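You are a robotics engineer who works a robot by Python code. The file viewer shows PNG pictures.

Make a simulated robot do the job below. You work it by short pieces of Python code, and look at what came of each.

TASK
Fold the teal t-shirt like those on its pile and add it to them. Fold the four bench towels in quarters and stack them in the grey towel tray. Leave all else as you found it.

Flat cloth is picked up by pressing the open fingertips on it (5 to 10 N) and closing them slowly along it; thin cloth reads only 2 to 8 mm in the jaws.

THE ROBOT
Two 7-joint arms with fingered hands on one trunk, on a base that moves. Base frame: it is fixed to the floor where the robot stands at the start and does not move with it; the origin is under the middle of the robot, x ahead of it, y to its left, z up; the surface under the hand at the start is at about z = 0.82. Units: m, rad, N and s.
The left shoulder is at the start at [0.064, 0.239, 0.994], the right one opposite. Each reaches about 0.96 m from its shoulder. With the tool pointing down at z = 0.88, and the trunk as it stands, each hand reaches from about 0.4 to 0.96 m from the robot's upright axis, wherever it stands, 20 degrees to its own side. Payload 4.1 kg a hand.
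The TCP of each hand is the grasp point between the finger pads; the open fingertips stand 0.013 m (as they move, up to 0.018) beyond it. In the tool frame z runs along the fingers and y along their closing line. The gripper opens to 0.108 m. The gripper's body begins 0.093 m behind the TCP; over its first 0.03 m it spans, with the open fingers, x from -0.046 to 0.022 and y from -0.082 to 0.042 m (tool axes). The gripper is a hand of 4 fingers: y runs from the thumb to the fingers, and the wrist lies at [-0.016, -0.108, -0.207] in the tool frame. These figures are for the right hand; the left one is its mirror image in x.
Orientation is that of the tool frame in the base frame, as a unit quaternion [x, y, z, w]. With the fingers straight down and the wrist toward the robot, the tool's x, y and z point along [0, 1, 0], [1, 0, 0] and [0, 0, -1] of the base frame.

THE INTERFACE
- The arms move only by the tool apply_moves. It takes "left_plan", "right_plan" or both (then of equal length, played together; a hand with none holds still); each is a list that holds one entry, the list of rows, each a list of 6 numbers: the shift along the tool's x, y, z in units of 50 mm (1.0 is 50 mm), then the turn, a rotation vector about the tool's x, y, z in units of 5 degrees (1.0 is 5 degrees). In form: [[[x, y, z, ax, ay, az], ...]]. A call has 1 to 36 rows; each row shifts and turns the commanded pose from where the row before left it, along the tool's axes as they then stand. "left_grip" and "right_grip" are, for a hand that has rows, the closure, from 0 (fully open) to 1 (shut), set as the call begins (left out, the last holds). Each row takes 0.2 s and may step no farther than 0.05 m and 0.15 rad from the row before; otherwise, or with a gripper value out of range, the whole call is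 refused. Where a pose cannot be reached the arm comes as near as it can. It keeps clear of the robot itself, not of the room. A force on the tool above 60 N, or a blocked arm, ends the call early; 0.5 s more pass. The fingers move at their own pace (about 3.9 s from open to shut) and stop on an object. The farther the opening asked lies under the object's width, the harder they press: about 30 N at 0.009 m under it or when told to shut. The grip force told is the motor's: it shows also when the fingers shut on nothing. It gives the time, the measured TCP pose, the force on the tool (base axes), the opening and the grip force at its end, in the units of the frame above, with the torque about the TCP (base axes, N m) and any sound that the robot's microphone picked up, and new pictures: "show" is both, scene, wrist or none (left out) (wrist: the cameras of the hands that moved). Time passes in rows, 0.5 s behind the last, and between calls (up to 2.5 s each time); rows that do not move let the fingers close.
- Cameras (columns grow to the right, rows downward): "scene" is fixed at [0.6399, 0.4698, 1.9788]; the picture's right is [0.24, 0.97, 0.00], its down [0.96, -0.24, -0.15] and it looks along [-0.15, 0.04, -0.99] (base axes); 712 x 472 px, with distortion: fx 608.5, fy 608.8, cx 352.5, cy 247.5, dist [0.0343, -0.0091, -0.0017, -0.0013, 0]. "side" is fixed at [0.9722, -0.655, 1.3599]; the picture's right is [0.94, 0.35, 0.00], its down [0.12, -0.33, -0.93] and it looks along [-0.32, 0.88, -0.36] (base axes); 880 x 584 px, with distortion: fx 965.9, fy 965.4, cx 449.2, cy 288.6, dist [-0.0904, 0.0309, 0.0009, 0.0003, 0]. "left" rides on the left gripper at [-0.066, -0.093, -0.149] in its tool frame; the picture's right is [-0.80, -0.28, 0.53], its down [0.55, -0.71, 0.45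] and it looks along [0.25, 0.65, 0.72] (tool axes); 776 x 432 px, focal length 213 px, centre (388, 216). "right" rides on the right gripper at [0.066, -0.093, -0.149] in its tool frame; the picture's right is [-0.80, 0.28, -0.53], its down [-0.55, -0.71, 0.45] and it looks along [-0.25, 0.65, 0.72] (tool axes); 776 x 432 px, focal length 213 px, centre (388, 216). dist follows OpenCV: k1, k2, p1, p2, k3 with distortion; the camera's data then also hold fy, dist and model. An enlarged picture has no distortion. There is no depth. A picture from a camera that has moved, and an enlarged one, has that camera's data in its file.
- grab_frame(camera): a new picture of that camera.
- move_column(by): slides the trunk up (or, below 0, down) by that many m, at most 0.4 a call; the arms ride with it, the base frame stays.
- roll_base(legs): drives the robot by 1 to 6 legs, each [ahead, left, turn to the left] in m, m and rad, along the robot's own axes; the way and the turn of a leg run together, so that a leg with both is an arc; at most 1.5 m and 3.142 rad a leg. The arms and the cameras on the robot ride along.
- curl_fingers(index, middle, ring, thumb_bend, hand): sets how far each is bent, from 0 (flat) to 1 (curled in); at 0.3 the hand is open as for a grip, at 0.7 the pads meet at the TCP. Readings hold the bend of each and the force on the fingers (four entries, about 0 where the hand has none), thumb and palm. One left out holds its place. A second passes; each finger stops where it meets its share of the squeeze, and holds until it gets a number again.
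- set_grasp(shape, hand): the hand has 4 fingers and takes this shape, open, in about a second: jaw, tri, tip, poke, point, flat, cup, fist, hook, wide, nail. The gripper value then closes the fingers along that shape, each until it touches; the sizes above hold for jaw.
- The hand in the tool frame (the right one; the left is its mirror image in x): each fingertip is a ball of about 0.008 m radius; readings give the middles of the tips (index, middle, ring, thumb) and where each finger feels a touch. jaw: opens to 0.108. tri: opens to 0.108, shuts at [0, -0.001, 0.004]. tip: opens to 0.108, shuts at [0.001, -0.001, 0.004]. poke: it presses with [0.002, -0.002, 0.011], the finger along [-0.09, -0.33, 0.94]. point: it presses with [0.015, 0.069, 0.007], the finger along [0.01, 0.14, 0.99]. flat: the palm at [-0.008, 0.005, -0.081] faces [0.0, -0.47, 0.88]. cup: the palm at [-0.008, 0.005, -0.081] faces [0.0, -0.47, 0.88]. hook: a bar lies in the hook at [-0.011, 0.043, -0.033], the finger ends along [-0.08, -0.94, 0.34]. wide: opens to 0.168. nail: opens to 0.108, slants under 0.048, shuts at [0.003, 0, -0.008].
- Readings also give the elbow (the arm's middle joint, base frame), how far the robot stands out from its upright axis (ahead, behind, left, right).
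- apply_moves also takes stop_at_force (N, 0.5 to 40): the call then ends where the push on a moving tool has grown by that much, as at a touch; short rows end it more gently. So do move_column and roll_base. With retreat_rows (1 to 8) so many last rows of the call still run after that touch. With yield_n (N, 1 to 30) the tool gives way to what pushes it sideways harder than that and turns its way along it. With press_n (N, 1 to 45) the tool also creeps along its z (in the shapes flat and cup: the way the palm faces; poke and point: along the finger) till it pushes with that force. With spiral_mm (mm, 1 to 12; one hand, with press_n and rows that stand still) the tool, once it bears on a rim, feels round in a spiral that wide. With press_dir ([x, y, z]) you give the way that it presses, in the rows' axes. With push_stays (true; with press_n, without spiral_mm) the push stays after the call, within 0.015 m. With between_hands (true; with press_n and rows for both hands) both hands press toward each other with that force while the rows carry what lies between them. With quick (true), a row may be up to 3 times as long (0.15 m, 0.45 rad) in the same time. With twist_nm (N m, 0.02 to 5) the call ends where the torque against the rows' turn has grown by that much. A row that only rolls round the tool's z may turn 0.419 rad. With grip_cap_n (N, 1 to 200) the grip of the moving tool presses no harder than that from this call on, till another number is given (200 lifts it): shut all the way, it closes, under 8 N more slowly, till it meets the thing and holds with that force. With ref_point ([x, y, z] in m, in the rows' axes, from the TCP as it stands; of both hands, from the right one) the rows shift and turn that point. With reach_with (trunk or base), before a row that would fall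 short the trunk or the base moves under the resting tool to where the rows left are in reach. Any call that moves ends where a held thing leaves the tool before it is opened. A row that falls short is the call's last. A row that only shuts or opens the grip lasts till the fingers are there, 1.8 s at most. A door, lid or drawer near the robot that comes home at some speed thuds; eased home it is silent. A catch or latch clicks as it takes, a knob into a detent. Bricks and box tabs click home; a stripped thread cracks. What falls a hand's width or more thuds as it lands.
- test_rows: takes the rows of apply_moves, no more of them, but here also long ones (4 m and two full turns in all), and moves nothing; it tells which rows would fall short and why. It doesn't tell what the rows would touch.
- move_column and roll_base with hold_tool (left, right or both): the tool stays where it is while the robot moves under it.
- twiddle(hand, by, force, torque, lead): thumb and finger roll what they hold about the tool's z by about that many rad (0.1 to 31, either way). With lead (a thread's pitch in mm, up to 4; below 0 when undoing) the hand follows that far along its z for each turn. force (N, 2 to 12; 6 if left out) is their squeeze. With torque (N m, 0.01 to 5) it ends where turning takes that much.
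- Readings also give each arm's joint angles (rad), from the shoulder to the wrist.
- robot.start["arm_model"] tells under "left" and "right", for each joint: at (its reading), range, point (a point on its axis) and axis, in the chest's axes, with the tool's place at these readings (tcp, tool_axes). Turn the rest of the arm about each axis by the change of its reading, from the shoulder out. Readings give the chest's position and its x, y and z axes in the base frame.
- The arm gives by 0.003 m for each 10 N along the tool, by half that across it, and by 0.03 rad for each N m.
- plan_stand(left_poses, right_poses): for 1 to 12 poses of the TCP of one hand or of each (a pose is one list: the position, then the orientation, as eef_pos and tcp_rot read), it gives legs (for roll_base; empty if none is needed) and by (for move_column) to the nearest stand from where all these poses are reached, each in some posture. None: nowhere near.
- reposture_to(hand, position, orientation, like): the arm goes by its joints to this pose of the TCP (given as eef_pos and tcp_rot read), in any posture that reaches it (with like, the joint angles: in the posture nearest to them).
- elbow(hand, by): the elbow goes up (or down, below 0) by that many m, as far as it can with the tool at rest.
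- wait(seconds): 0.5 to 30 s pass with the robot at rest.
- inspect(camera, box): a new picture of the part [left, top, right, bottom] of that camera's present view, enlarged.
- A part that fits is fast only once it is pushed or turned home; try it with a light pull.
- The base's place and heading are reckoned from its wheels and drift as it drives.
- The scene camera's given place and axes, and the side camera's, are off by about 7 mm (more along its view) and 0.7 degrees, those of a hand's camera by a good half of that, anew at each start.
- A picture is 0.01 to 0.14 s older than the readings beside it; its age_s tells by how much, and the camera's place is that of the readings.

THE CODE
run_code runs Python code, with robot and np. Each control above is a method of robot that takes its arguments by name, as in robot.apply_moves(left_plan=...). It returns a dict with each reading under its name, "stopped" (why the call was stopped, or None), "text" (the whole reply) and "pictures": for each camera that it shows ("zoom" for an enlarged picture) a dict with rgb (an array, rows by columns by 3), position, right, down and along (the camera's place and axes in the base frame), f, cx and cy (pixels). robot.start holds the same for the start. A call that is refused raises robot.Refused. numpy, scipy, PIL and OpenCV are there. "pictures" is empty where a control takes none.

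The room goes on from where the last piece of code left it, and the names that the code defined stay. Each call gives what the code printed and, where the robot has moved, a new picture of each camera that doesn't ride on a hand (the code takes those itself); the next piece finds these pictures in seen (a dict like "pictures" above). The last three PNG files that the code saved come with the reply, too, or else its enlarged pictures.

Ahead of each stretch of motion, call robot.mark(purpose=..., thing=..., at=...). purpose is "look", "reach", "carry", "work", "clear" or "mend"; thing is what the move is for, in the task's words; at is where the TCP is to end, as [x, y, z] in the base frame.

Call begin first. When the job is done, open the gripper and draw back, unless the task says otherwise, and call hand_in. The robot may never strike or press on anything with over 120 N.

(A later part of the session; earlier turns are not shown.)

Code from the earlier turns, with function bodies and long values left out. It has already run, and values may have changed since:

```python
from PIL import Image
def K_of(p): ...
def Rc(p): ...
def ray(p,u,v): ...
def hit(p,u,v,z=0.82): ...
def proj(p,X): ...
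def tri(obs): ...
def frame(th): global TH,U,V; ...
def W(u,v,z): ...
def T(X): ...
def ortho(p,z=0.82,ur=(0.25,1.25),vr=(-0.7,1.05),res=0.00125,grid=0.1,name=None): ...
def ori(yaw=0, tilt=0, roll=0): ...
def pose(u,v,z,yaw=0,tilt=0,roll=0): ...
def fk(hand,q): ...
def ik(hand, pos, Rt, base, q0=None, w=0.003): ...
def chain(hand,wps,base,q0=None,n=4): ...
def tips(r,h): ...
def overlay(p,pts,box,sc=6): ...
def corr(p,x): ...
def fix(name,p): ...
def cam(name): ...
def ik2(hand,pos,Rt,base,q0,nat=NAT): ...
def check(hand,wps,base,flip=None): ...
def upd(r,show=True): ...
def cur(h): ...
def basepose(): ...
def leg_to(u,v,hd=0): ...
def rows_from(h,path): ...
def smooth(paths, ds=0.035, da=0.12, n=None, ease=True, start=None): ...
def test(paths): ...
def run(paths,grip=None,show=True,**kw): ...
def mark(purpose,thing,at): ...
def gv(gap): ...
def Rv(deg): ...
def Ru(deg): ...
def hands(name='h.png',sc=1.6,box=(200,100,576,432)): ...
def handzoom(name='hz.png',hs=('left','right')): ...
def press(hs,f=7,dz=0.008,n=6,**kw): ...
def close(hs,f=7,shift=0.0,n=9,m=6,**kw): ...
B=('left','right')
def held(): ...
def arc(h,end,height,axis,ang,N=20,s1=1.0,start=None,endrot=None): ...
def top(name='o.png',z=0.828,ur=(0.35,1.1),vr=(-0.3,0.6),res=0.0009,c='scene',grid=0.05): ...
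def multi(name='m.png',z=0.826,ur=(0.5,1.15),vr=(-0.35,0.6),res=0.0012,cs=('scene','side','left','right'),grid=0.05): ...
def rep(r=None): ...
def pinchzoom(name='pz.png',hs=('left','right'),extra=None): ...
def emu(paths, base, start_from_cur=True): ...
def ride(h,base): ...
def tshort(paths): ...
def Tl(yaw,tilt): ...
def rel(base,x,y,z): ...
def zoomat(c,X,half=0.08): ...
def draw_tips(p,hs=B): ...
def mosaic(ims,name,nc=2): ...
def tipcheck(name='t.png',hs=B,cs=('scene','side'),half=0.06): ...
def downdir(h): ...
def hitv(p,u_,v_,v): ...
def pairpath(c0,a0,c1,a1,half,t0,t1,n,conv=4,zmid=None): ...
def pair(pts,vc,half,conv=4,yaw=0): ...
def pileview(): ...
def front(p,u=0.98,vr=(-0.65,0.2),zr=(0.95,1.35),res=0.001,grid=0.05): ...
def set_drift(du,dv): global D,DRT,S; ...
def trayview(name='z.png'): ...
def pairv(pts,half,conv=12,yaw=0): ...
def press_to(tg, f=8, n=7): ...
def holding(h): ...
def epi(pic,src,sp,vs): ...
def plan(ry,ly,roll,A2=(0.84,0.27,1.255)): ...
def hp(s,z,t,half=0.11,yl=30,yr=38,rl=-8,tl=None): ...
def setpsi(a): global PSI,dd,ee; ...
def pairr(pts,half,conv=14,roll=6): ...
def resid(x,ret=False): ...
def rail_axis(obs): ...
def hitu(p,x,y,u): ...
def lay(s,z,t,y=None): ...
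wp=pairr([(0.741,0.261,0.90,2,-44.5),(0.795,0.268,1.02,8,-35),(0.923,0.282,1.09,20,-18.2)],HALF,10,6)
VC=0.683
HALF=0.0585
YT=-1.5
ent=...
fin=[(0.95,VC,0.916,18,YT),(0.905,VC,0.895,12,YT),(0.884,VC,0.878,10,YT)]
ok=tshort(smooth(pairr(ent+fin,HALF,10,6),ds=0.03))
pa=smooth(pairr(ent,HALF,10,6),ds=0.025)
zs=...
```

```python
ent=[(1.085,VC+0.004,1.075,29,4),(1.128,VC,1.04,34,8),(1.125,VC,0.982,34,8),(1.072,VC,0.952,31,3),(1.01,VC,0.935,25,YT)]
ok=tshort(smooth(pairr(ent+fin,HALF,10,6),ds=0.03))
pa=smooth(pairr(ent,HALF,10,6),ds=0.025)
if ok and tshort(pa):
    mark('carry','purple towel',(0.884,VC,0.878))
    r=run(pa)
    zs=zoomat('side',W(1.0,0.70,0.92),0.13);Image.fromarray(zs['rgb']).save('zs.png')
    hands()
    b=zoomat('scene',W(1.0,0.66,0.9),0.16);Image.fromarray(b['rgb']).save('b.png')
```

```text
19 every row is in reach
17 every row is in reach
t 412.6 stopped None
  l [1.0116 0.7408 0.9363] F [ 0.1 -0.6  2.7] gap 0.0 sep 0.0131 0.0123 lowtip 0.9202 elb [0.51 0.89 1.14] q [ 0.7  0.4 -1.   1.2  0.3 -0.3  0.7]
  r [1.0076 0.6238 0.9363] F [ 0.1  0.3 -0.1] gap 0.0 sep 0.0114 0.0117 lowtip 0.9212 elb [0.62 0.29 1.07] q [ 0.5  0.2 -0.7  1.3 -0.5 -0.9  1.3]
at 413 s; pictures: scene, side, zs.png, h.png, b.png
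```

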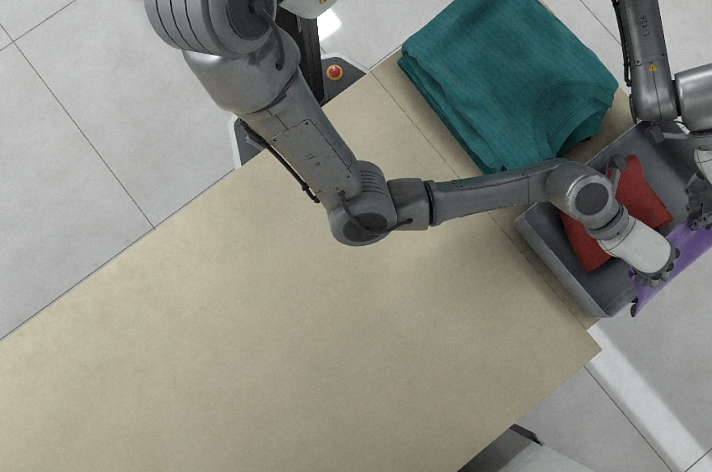

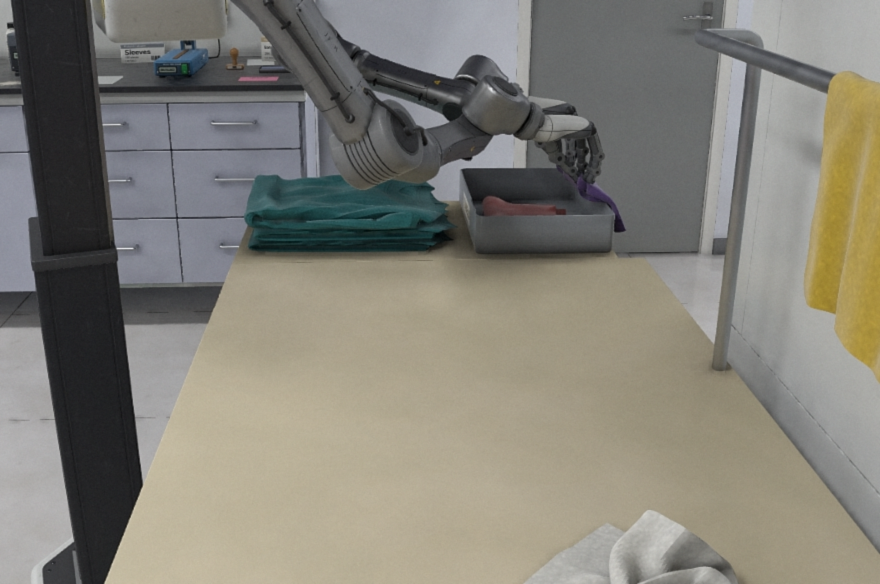

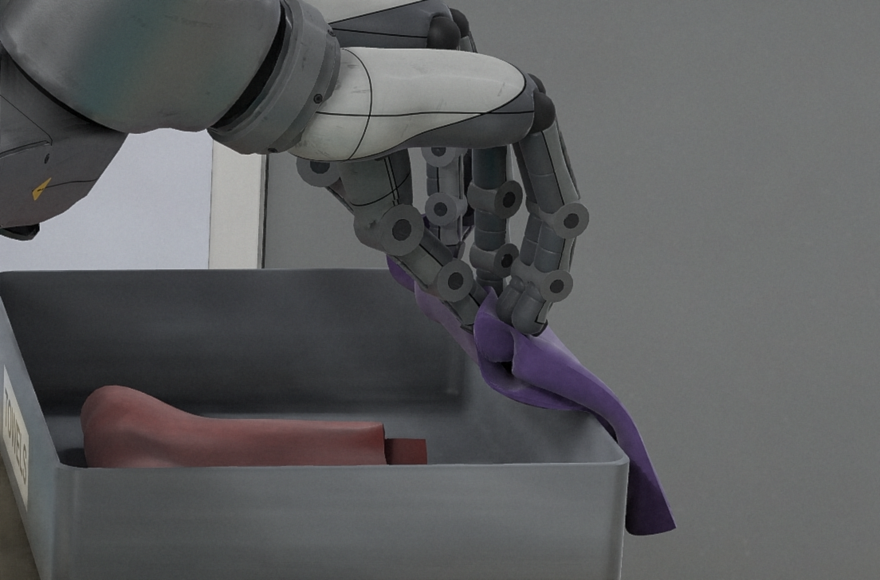

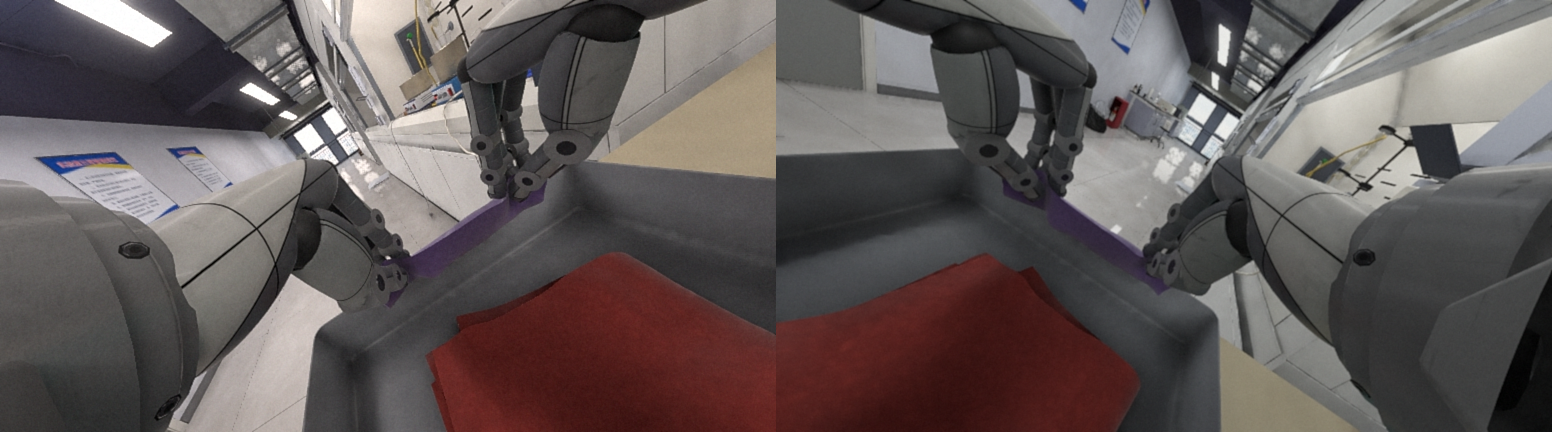

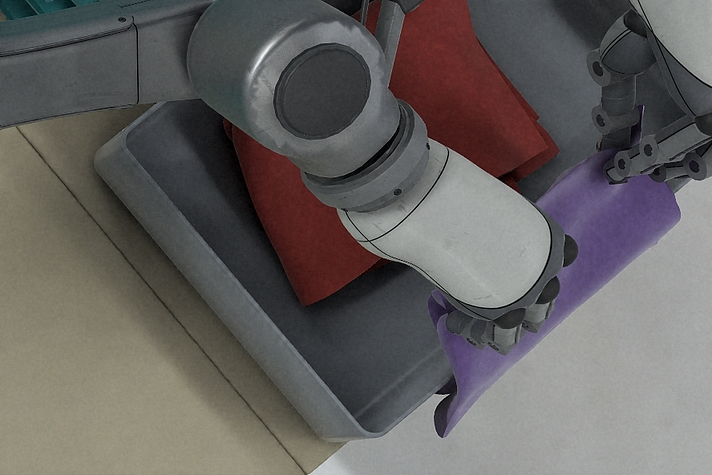

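```python
fin=[(0.965,VC,0.908,21,YT),(0.92,VC,0.889,16,YT),(0.882,VC,0.879,12,YT)]
pa=smooth(pairr(fin,HALF,10,6),ds=0.02)
if tshort(pa):
    r=run(pa)
    zs=zoomat('side',W(0.93,0.70,0.9),0.11);Image.fromarray(zs['rgb']).save('zs.png')
    hands()
    ps=multi(z=0.85,ur=(0.76,1.1),vr=(0.5,0.88),res=0.00055,cs=('scene','left','right'))
```

```text
9 every row is in reach
t 415.9 stopped None
  l [0.8831 0.7422 0.8783] F [-0.3 -1.4  3.3] gap 0.0 sep 0.0131 0.0123 lowtip 0.8649 elb [0.43 0.93 1.12] q [ 0.6  0.6 -1.   1.5  0.3 -0.6  0.7]
  r [0.8804 0.6247 0.8782] F [2.  2.6 2.4] gap 0.0 sep 0.0105 0.0099 lowtip 0.8655 elb [0.59 0.26 1.05] q [ 0.4  0.2 -0.9  1.5 -0.4 -1.2  1.4]
at 416 s; pictures: scene, side, zs.png, h.png, m.png
```

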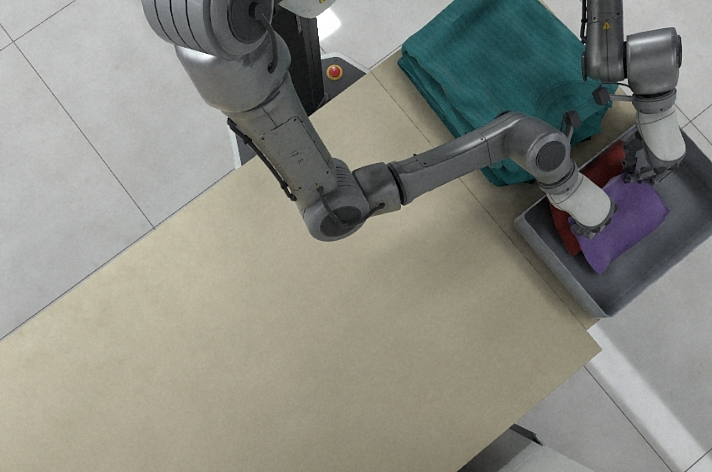

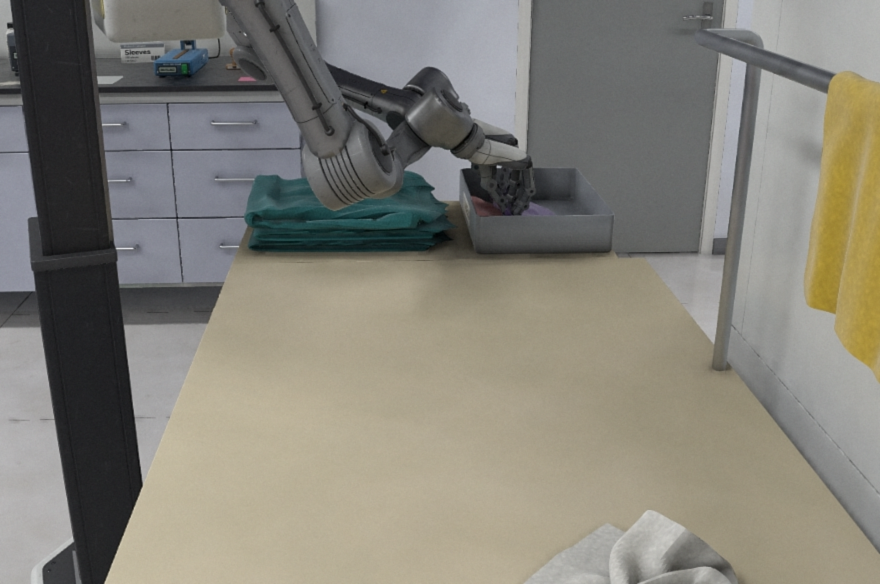

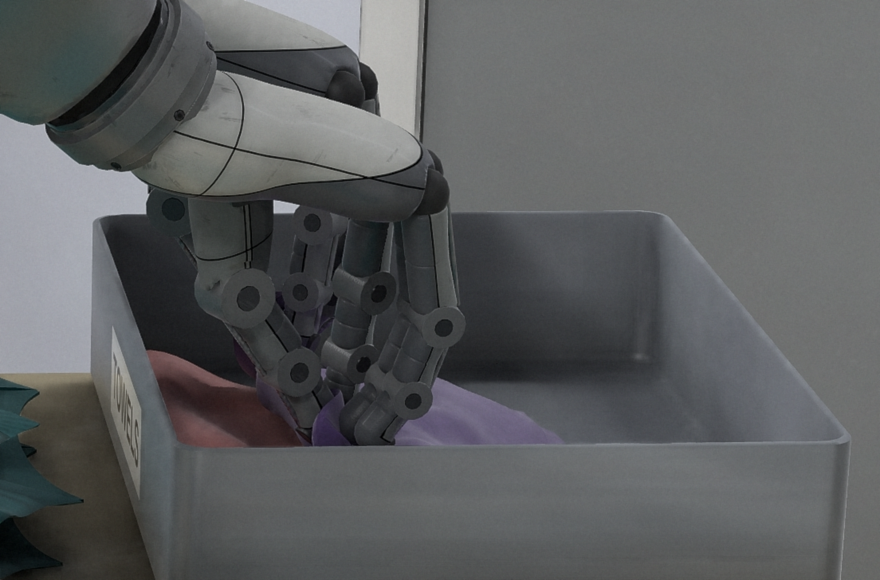

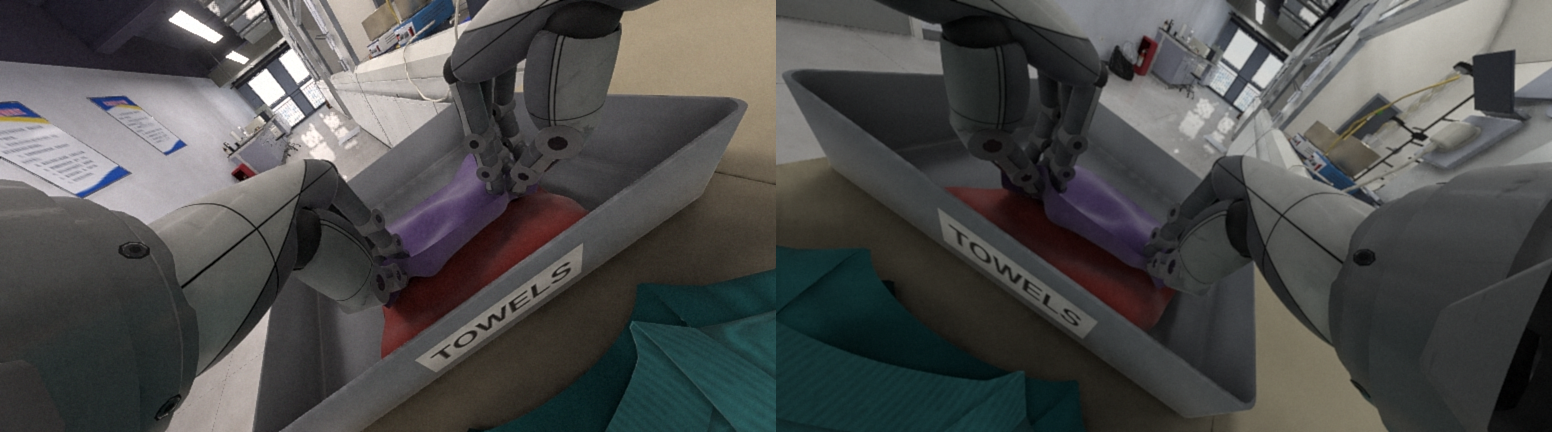

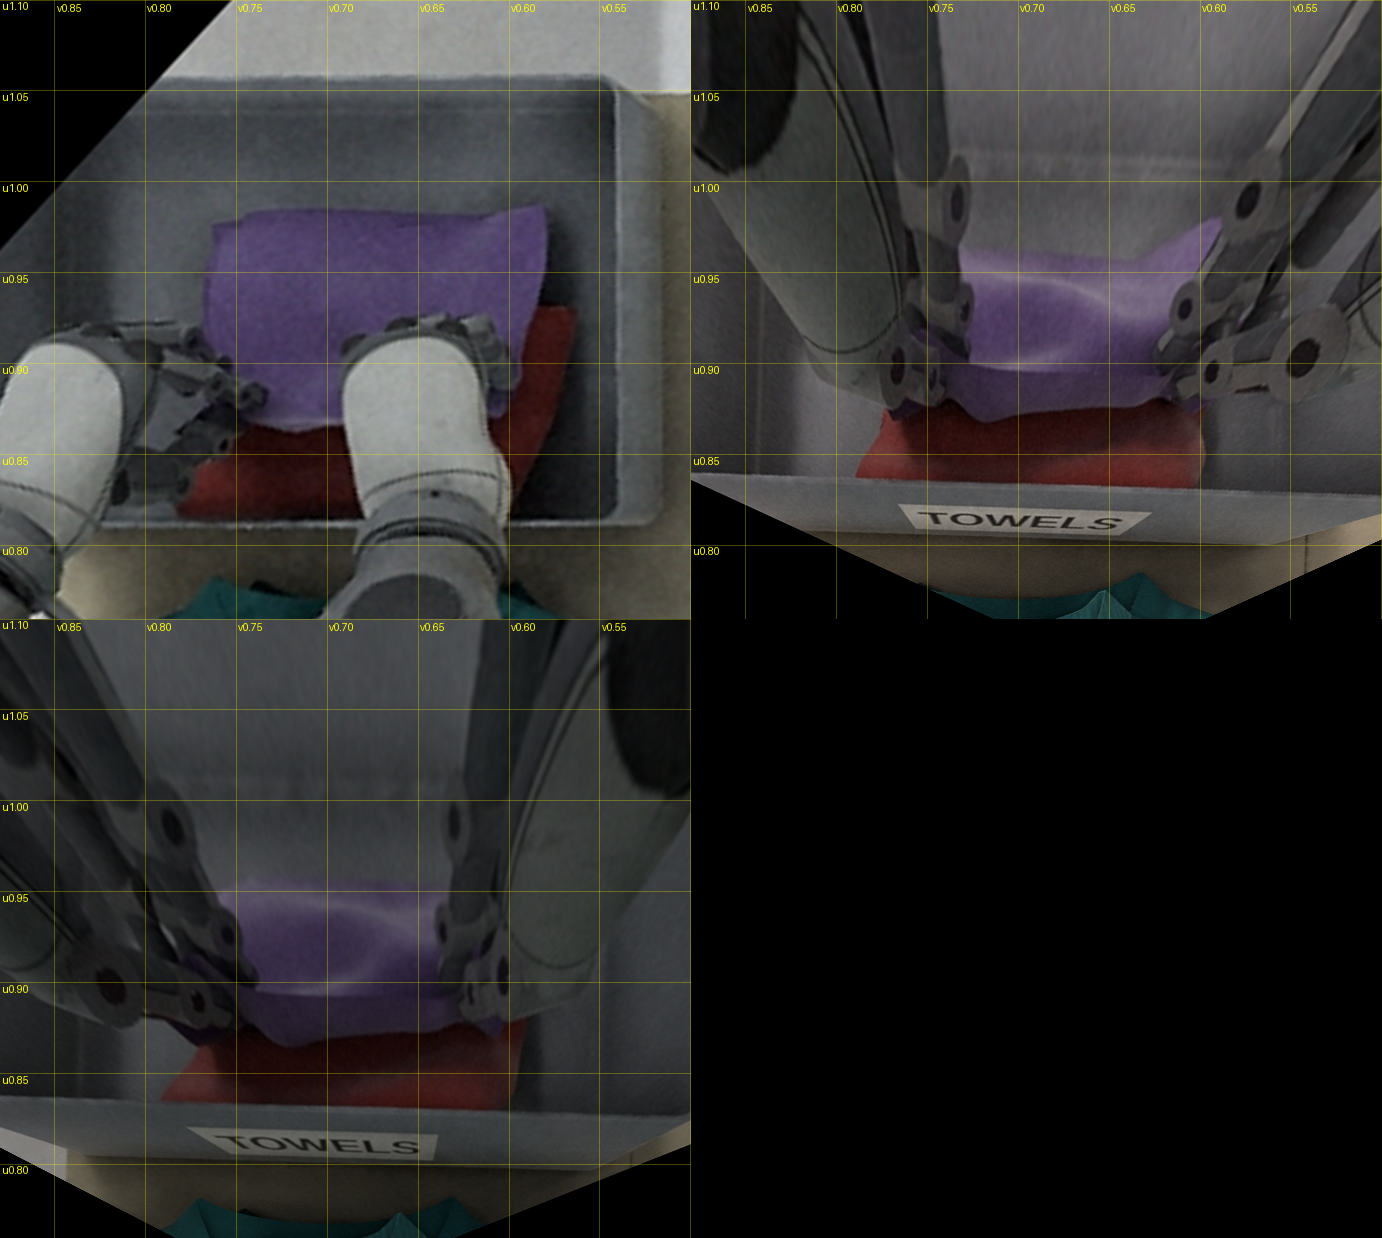

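```python
p0=smooth(pairr([(0.869,VC,0.884,3,YT)],HALF,10,6),n=3,ease=False)
p1=smooth(pairr([(0.868,VC,0.887,-2,YT),(0.863,VC,0.89,-6,YT)],HALF+0.002,10,6),n=8,ease=False,start={h:p0[h][-1] for h in B})
if tshort({h:p0[h]+p1[h] for h in B}):
    r=run(p0,show=False)
    mark('clear','purple towel',(0.863,VC,0.89))
    r=run(p1,grip={h:gv(0.045) for h in B})
    zs=zoomat('side',W(0.93,0.70,0.9),0.11);Image.fromarray(zs['rgb']).save('zs.png')
    hands()
    ps=multi(z=0.85,ur=(0.76,1.1),vr=(0.5,0.88),res=0.00055,cs=('scene','left','right'))
```

```text
11 every row is in reach
t 419.4 stopped None
  l [0.8651 0.7437 0.8901] F [-0.5  0.7  3.1] gap 0.045 sep 0.0610 0.0606 lowtip 0.8738 elb [0.49 0.95 1.18] q [ 0.8  0.6 -1.2  1.6  0.7 -0.9  0.7]
  r [0.8612 0.6221 0.8899] F [ 1.1  1.4 -0.1] gap 0.0445 sep 0.0619 0.0617 lowtip 0.8723 elb [0.63 0.27 1.07] q [ 0.5  0.2 -0.9  1.6  0.1 -1.4  1.2]
at 420 s; pictures: scene, side, zs.png, h.png, m.png
```

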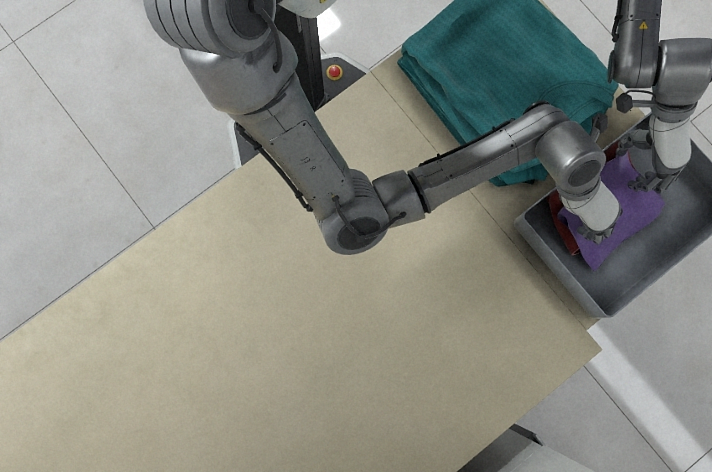

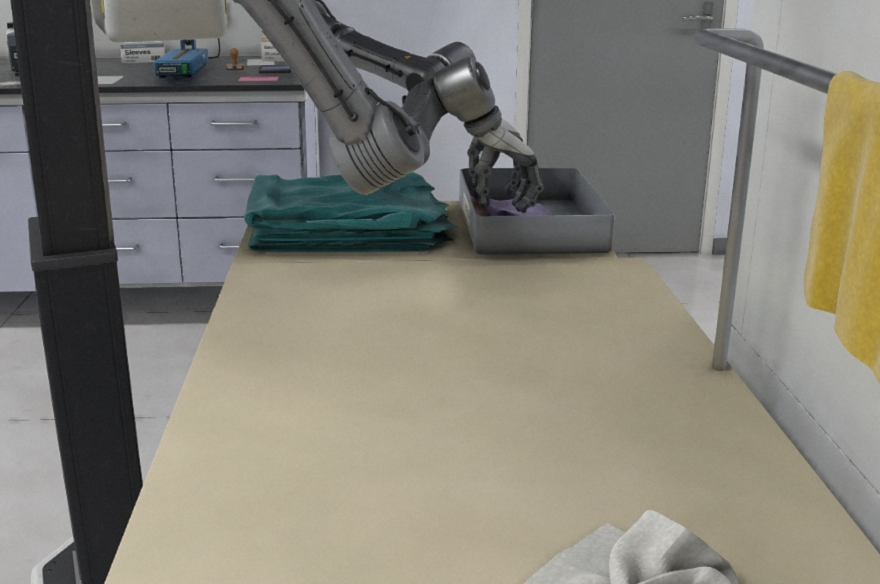

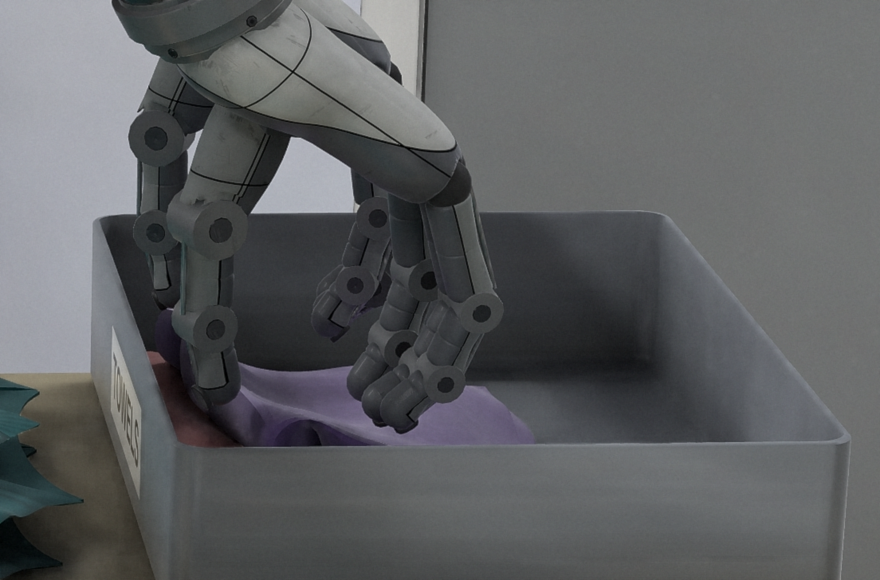

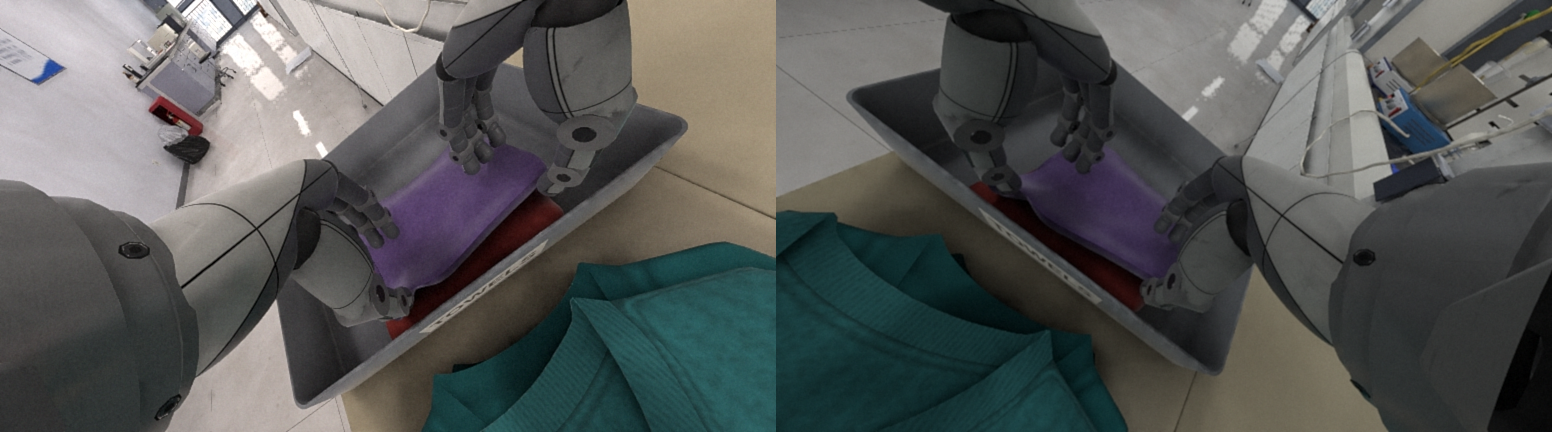

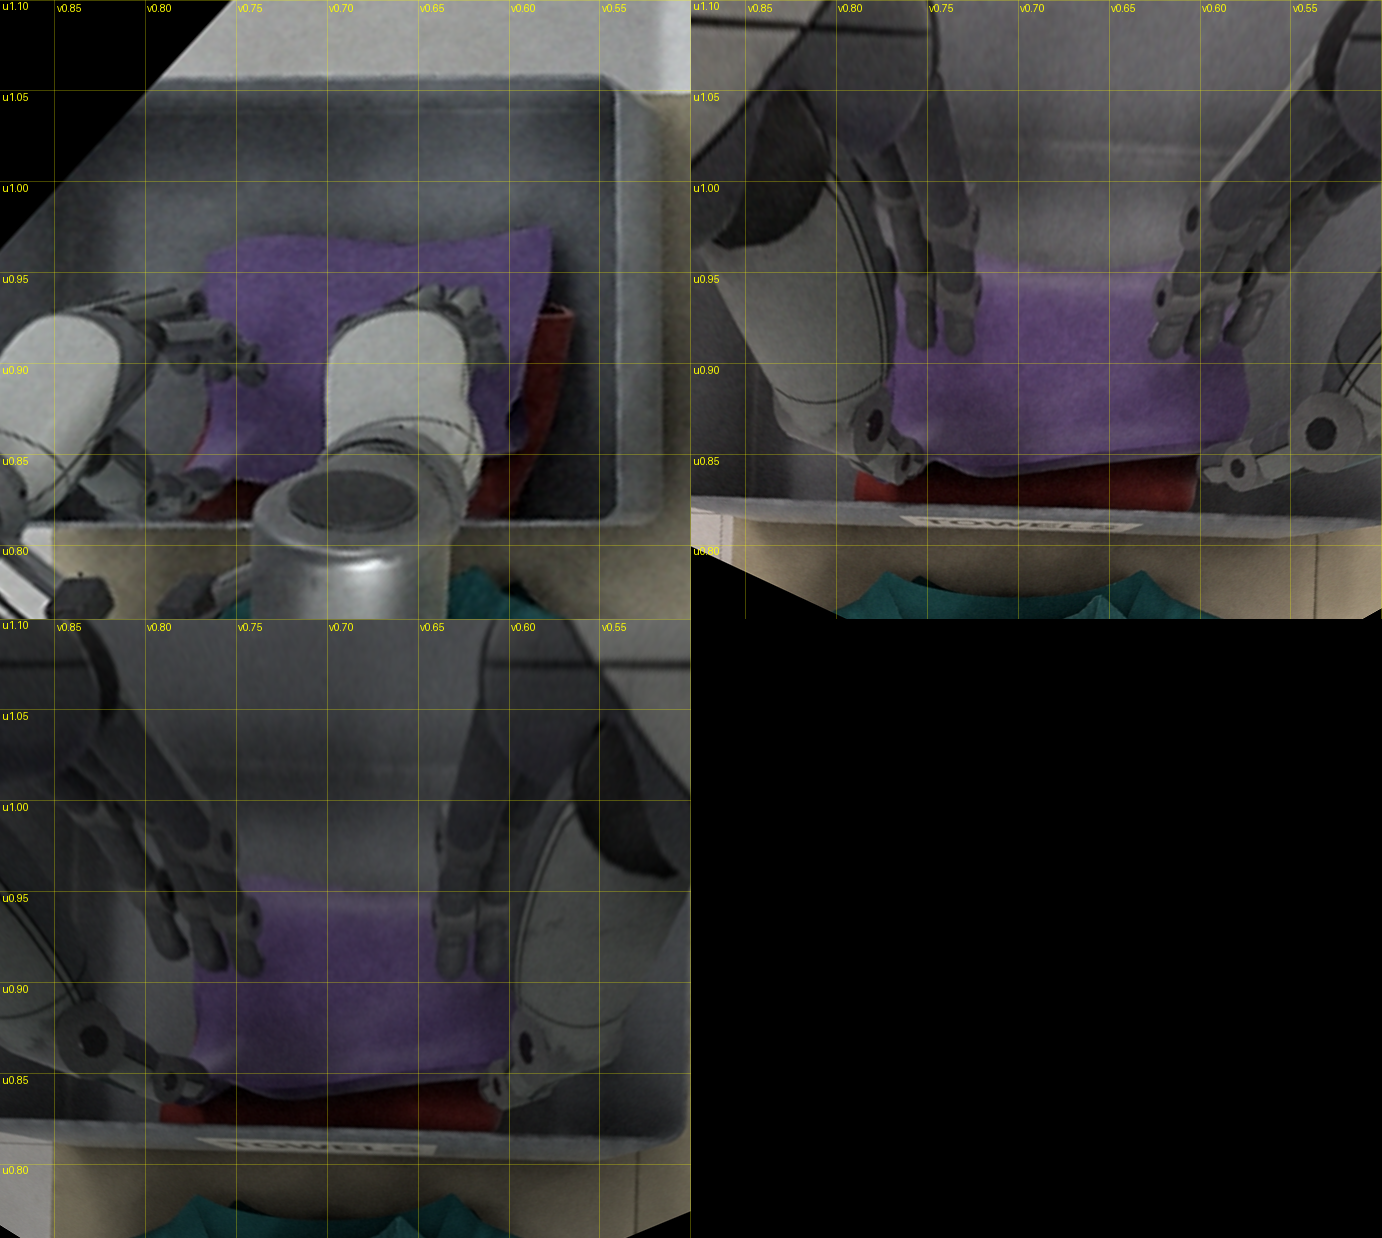

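```python
a_=pairr([(0.865,VC,0.93,-5,YT)],HALF+0.002,10,6);b_=pairr([(0.865,0.672,1.06,6,8)],0.075,9,4);c_=pairr([(0.875,0.648,1.21,22,17.3)],0.095,6,0)
pa=smooth({h:a_[h]+b_[h]+c_[h] for h in B},ds=0.04)
YV=-0.41
way=pairr([(0.885,YV,1.27,22,0),(0.945,YV,1.295,20,0),(0.975,YV,1.285,18,0),(0.987,YV,1.243,18,0),(0.975,YV,1.29,18,0)],0.099,0,0)
e=emu(way,(0.11,-0.40,0))
ok=tshort(smooth({h:a_[h]+b_[h]+c_[h]+e[h] for h in B},ds=0.045))
if ok and tshort(pa):
    mark('clear','purple towel',(0.875,0.648,1.21))
    r=run(pa)
    mark('reach','yellow towel',(0.74,-0.40,1.21))
    l1=leg_to(0.125,0.0,0)
    r=upd(robot.roll_base(legs=[l1,[-0.015,-0.40,0]]));print(basepose())
    hands()
    b=zoomat('scene',W(0.92,0.69,0.84),0.13);Image.fromarray(b['rgb']).save('b.png')
    zs=zoomat('side',W(0.92,0.70,0.87),0.08);Image.fromarray(zs['rgb']).save('zs.png')
```

```text
18 every row is in reach
11 every row is in reach
t 422.8 stopped None
  l [0.8463 0.7386 1.2094] F [ 0.9 -0.1  2.3] gap 0.045 sep 0.0610 0.0606 lowtip 1.1879 elb [0.5  0.98 1.23] q [ 0.9  0.7 -1.   2.3  0.2 -1.6  1.3]
  r [0.9022 0.5578 1.2104] F [-0.1  2.2  1.6] gap 0.0442 sep 0.0619 0.0617 lowtip 1.1885 elb [0.72 0.21 1.15] q [ 0.7  0.5 -0.7  2.2  0.1 -1.7  1. ]
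t 427.9 stopped None
  l [ 0.7474 -0.2976  1.2089] F [0.7 0.  2.3] gap 0.045 sep 0.0610 0.0606 lowtip 1.1874 elb [0.49 0.04 1.23] q [ 0.9  0.7 -1.   2.3  0.2 -1.6  1.3]
  r [ 0.7468 -0.4867  1.2104] F [ 0.5 -1.9  0.7] gap 0.0442 sep 0.0619 0.0617 lowtip 1.1884 elb [ 0.47 -0.77  1.15] q [ 0.7  0.5 -0.7  2.2  0.1 -1.7  1. ]
(np.float64(0.11895033705532126), np.float64(-0.39398372722033265), np.float64(0.3225936315992346), 1.391)
at 428 s; pictures: scene, side, h.png, b.png, zs.png
```

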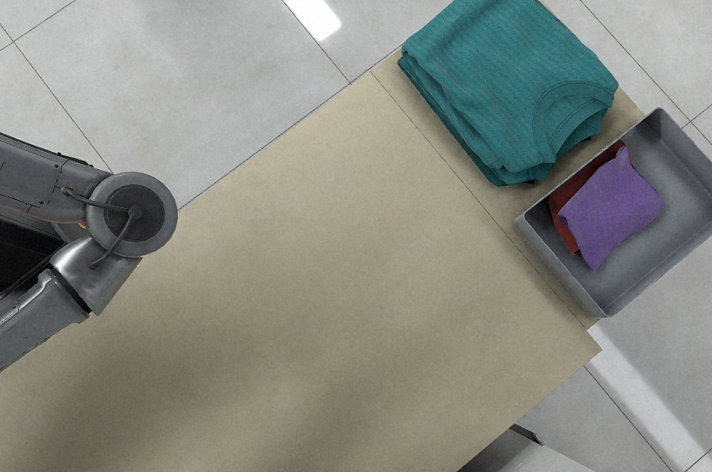

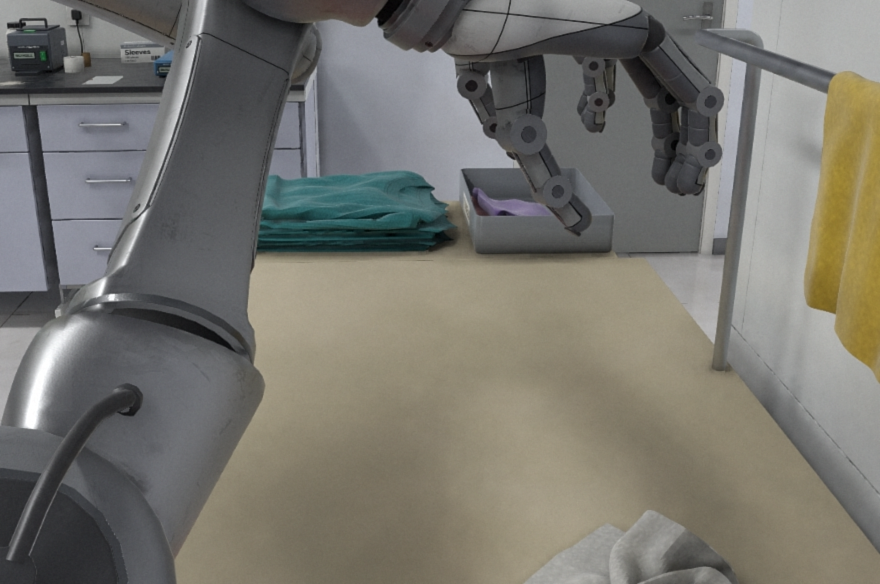

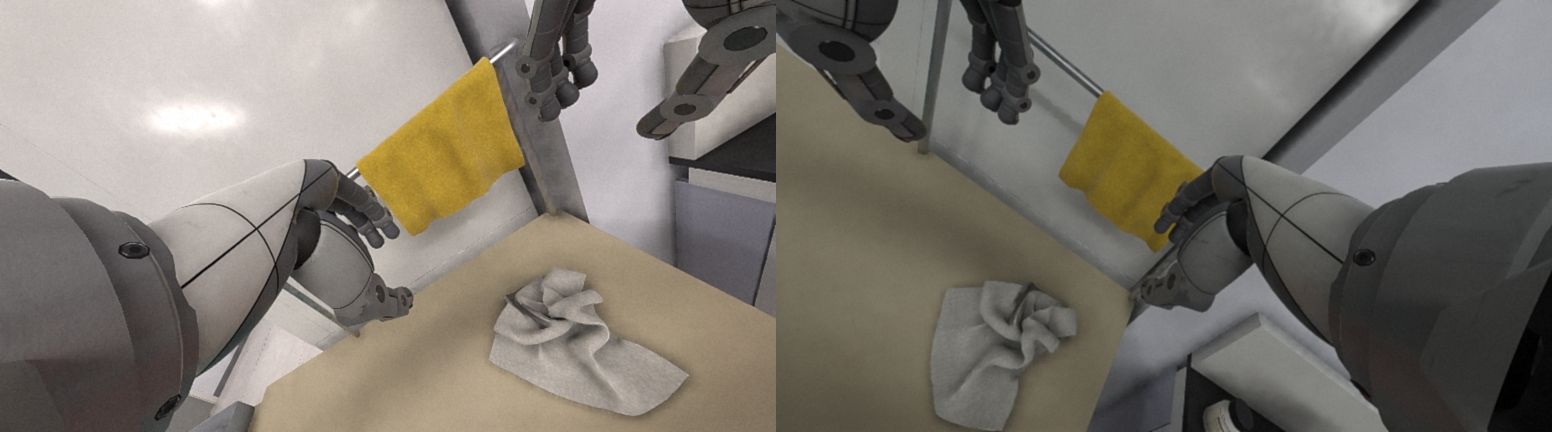

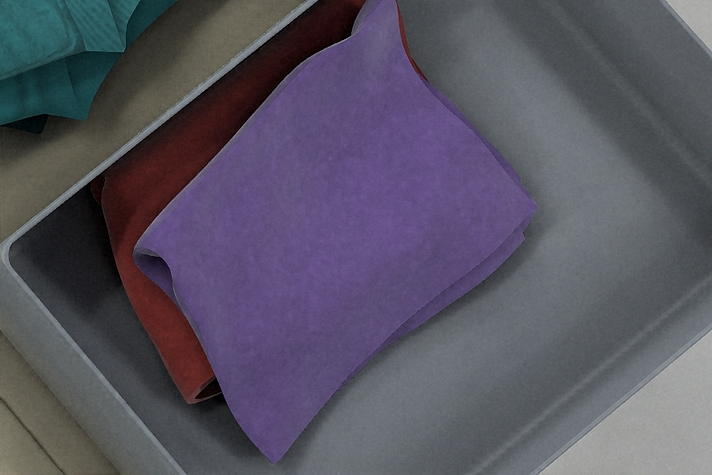

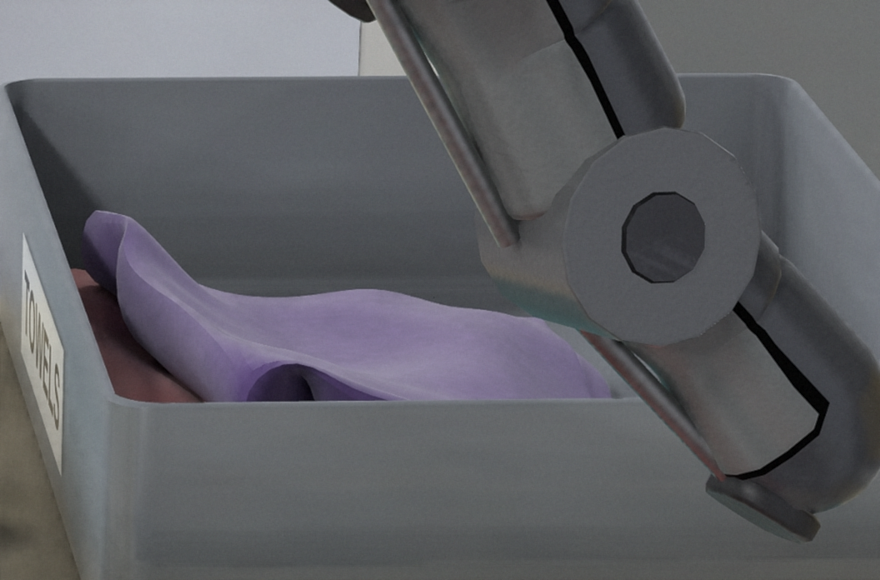

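```python
zl=fix('left',robot.inspect(camera='left',box=[330,30,600,350])['pictures']['zoom']);zr=fix('right',robot.inspect(camera='right',box=[120,60,440,320])['pictures']['zoom'])
Image.fromarray(zl['rgb']).resize((1552,864),Image.BICUBIC).save('zl.png');Image.fromarray(zr['rgb']).resize((1552,864),Image.BICUBIC).save('zr.png')
zs_raw=robot.inspect(camera='side',box=[480,10,880,390])['pictures']['zoom'];Image.fromarray(zs_raw['rgb']).resize((1320,870),Image.BICUBIC).save('zs.png')
```

```text
at 428 s; pictures: zl.png, zr.png, zs.png
```

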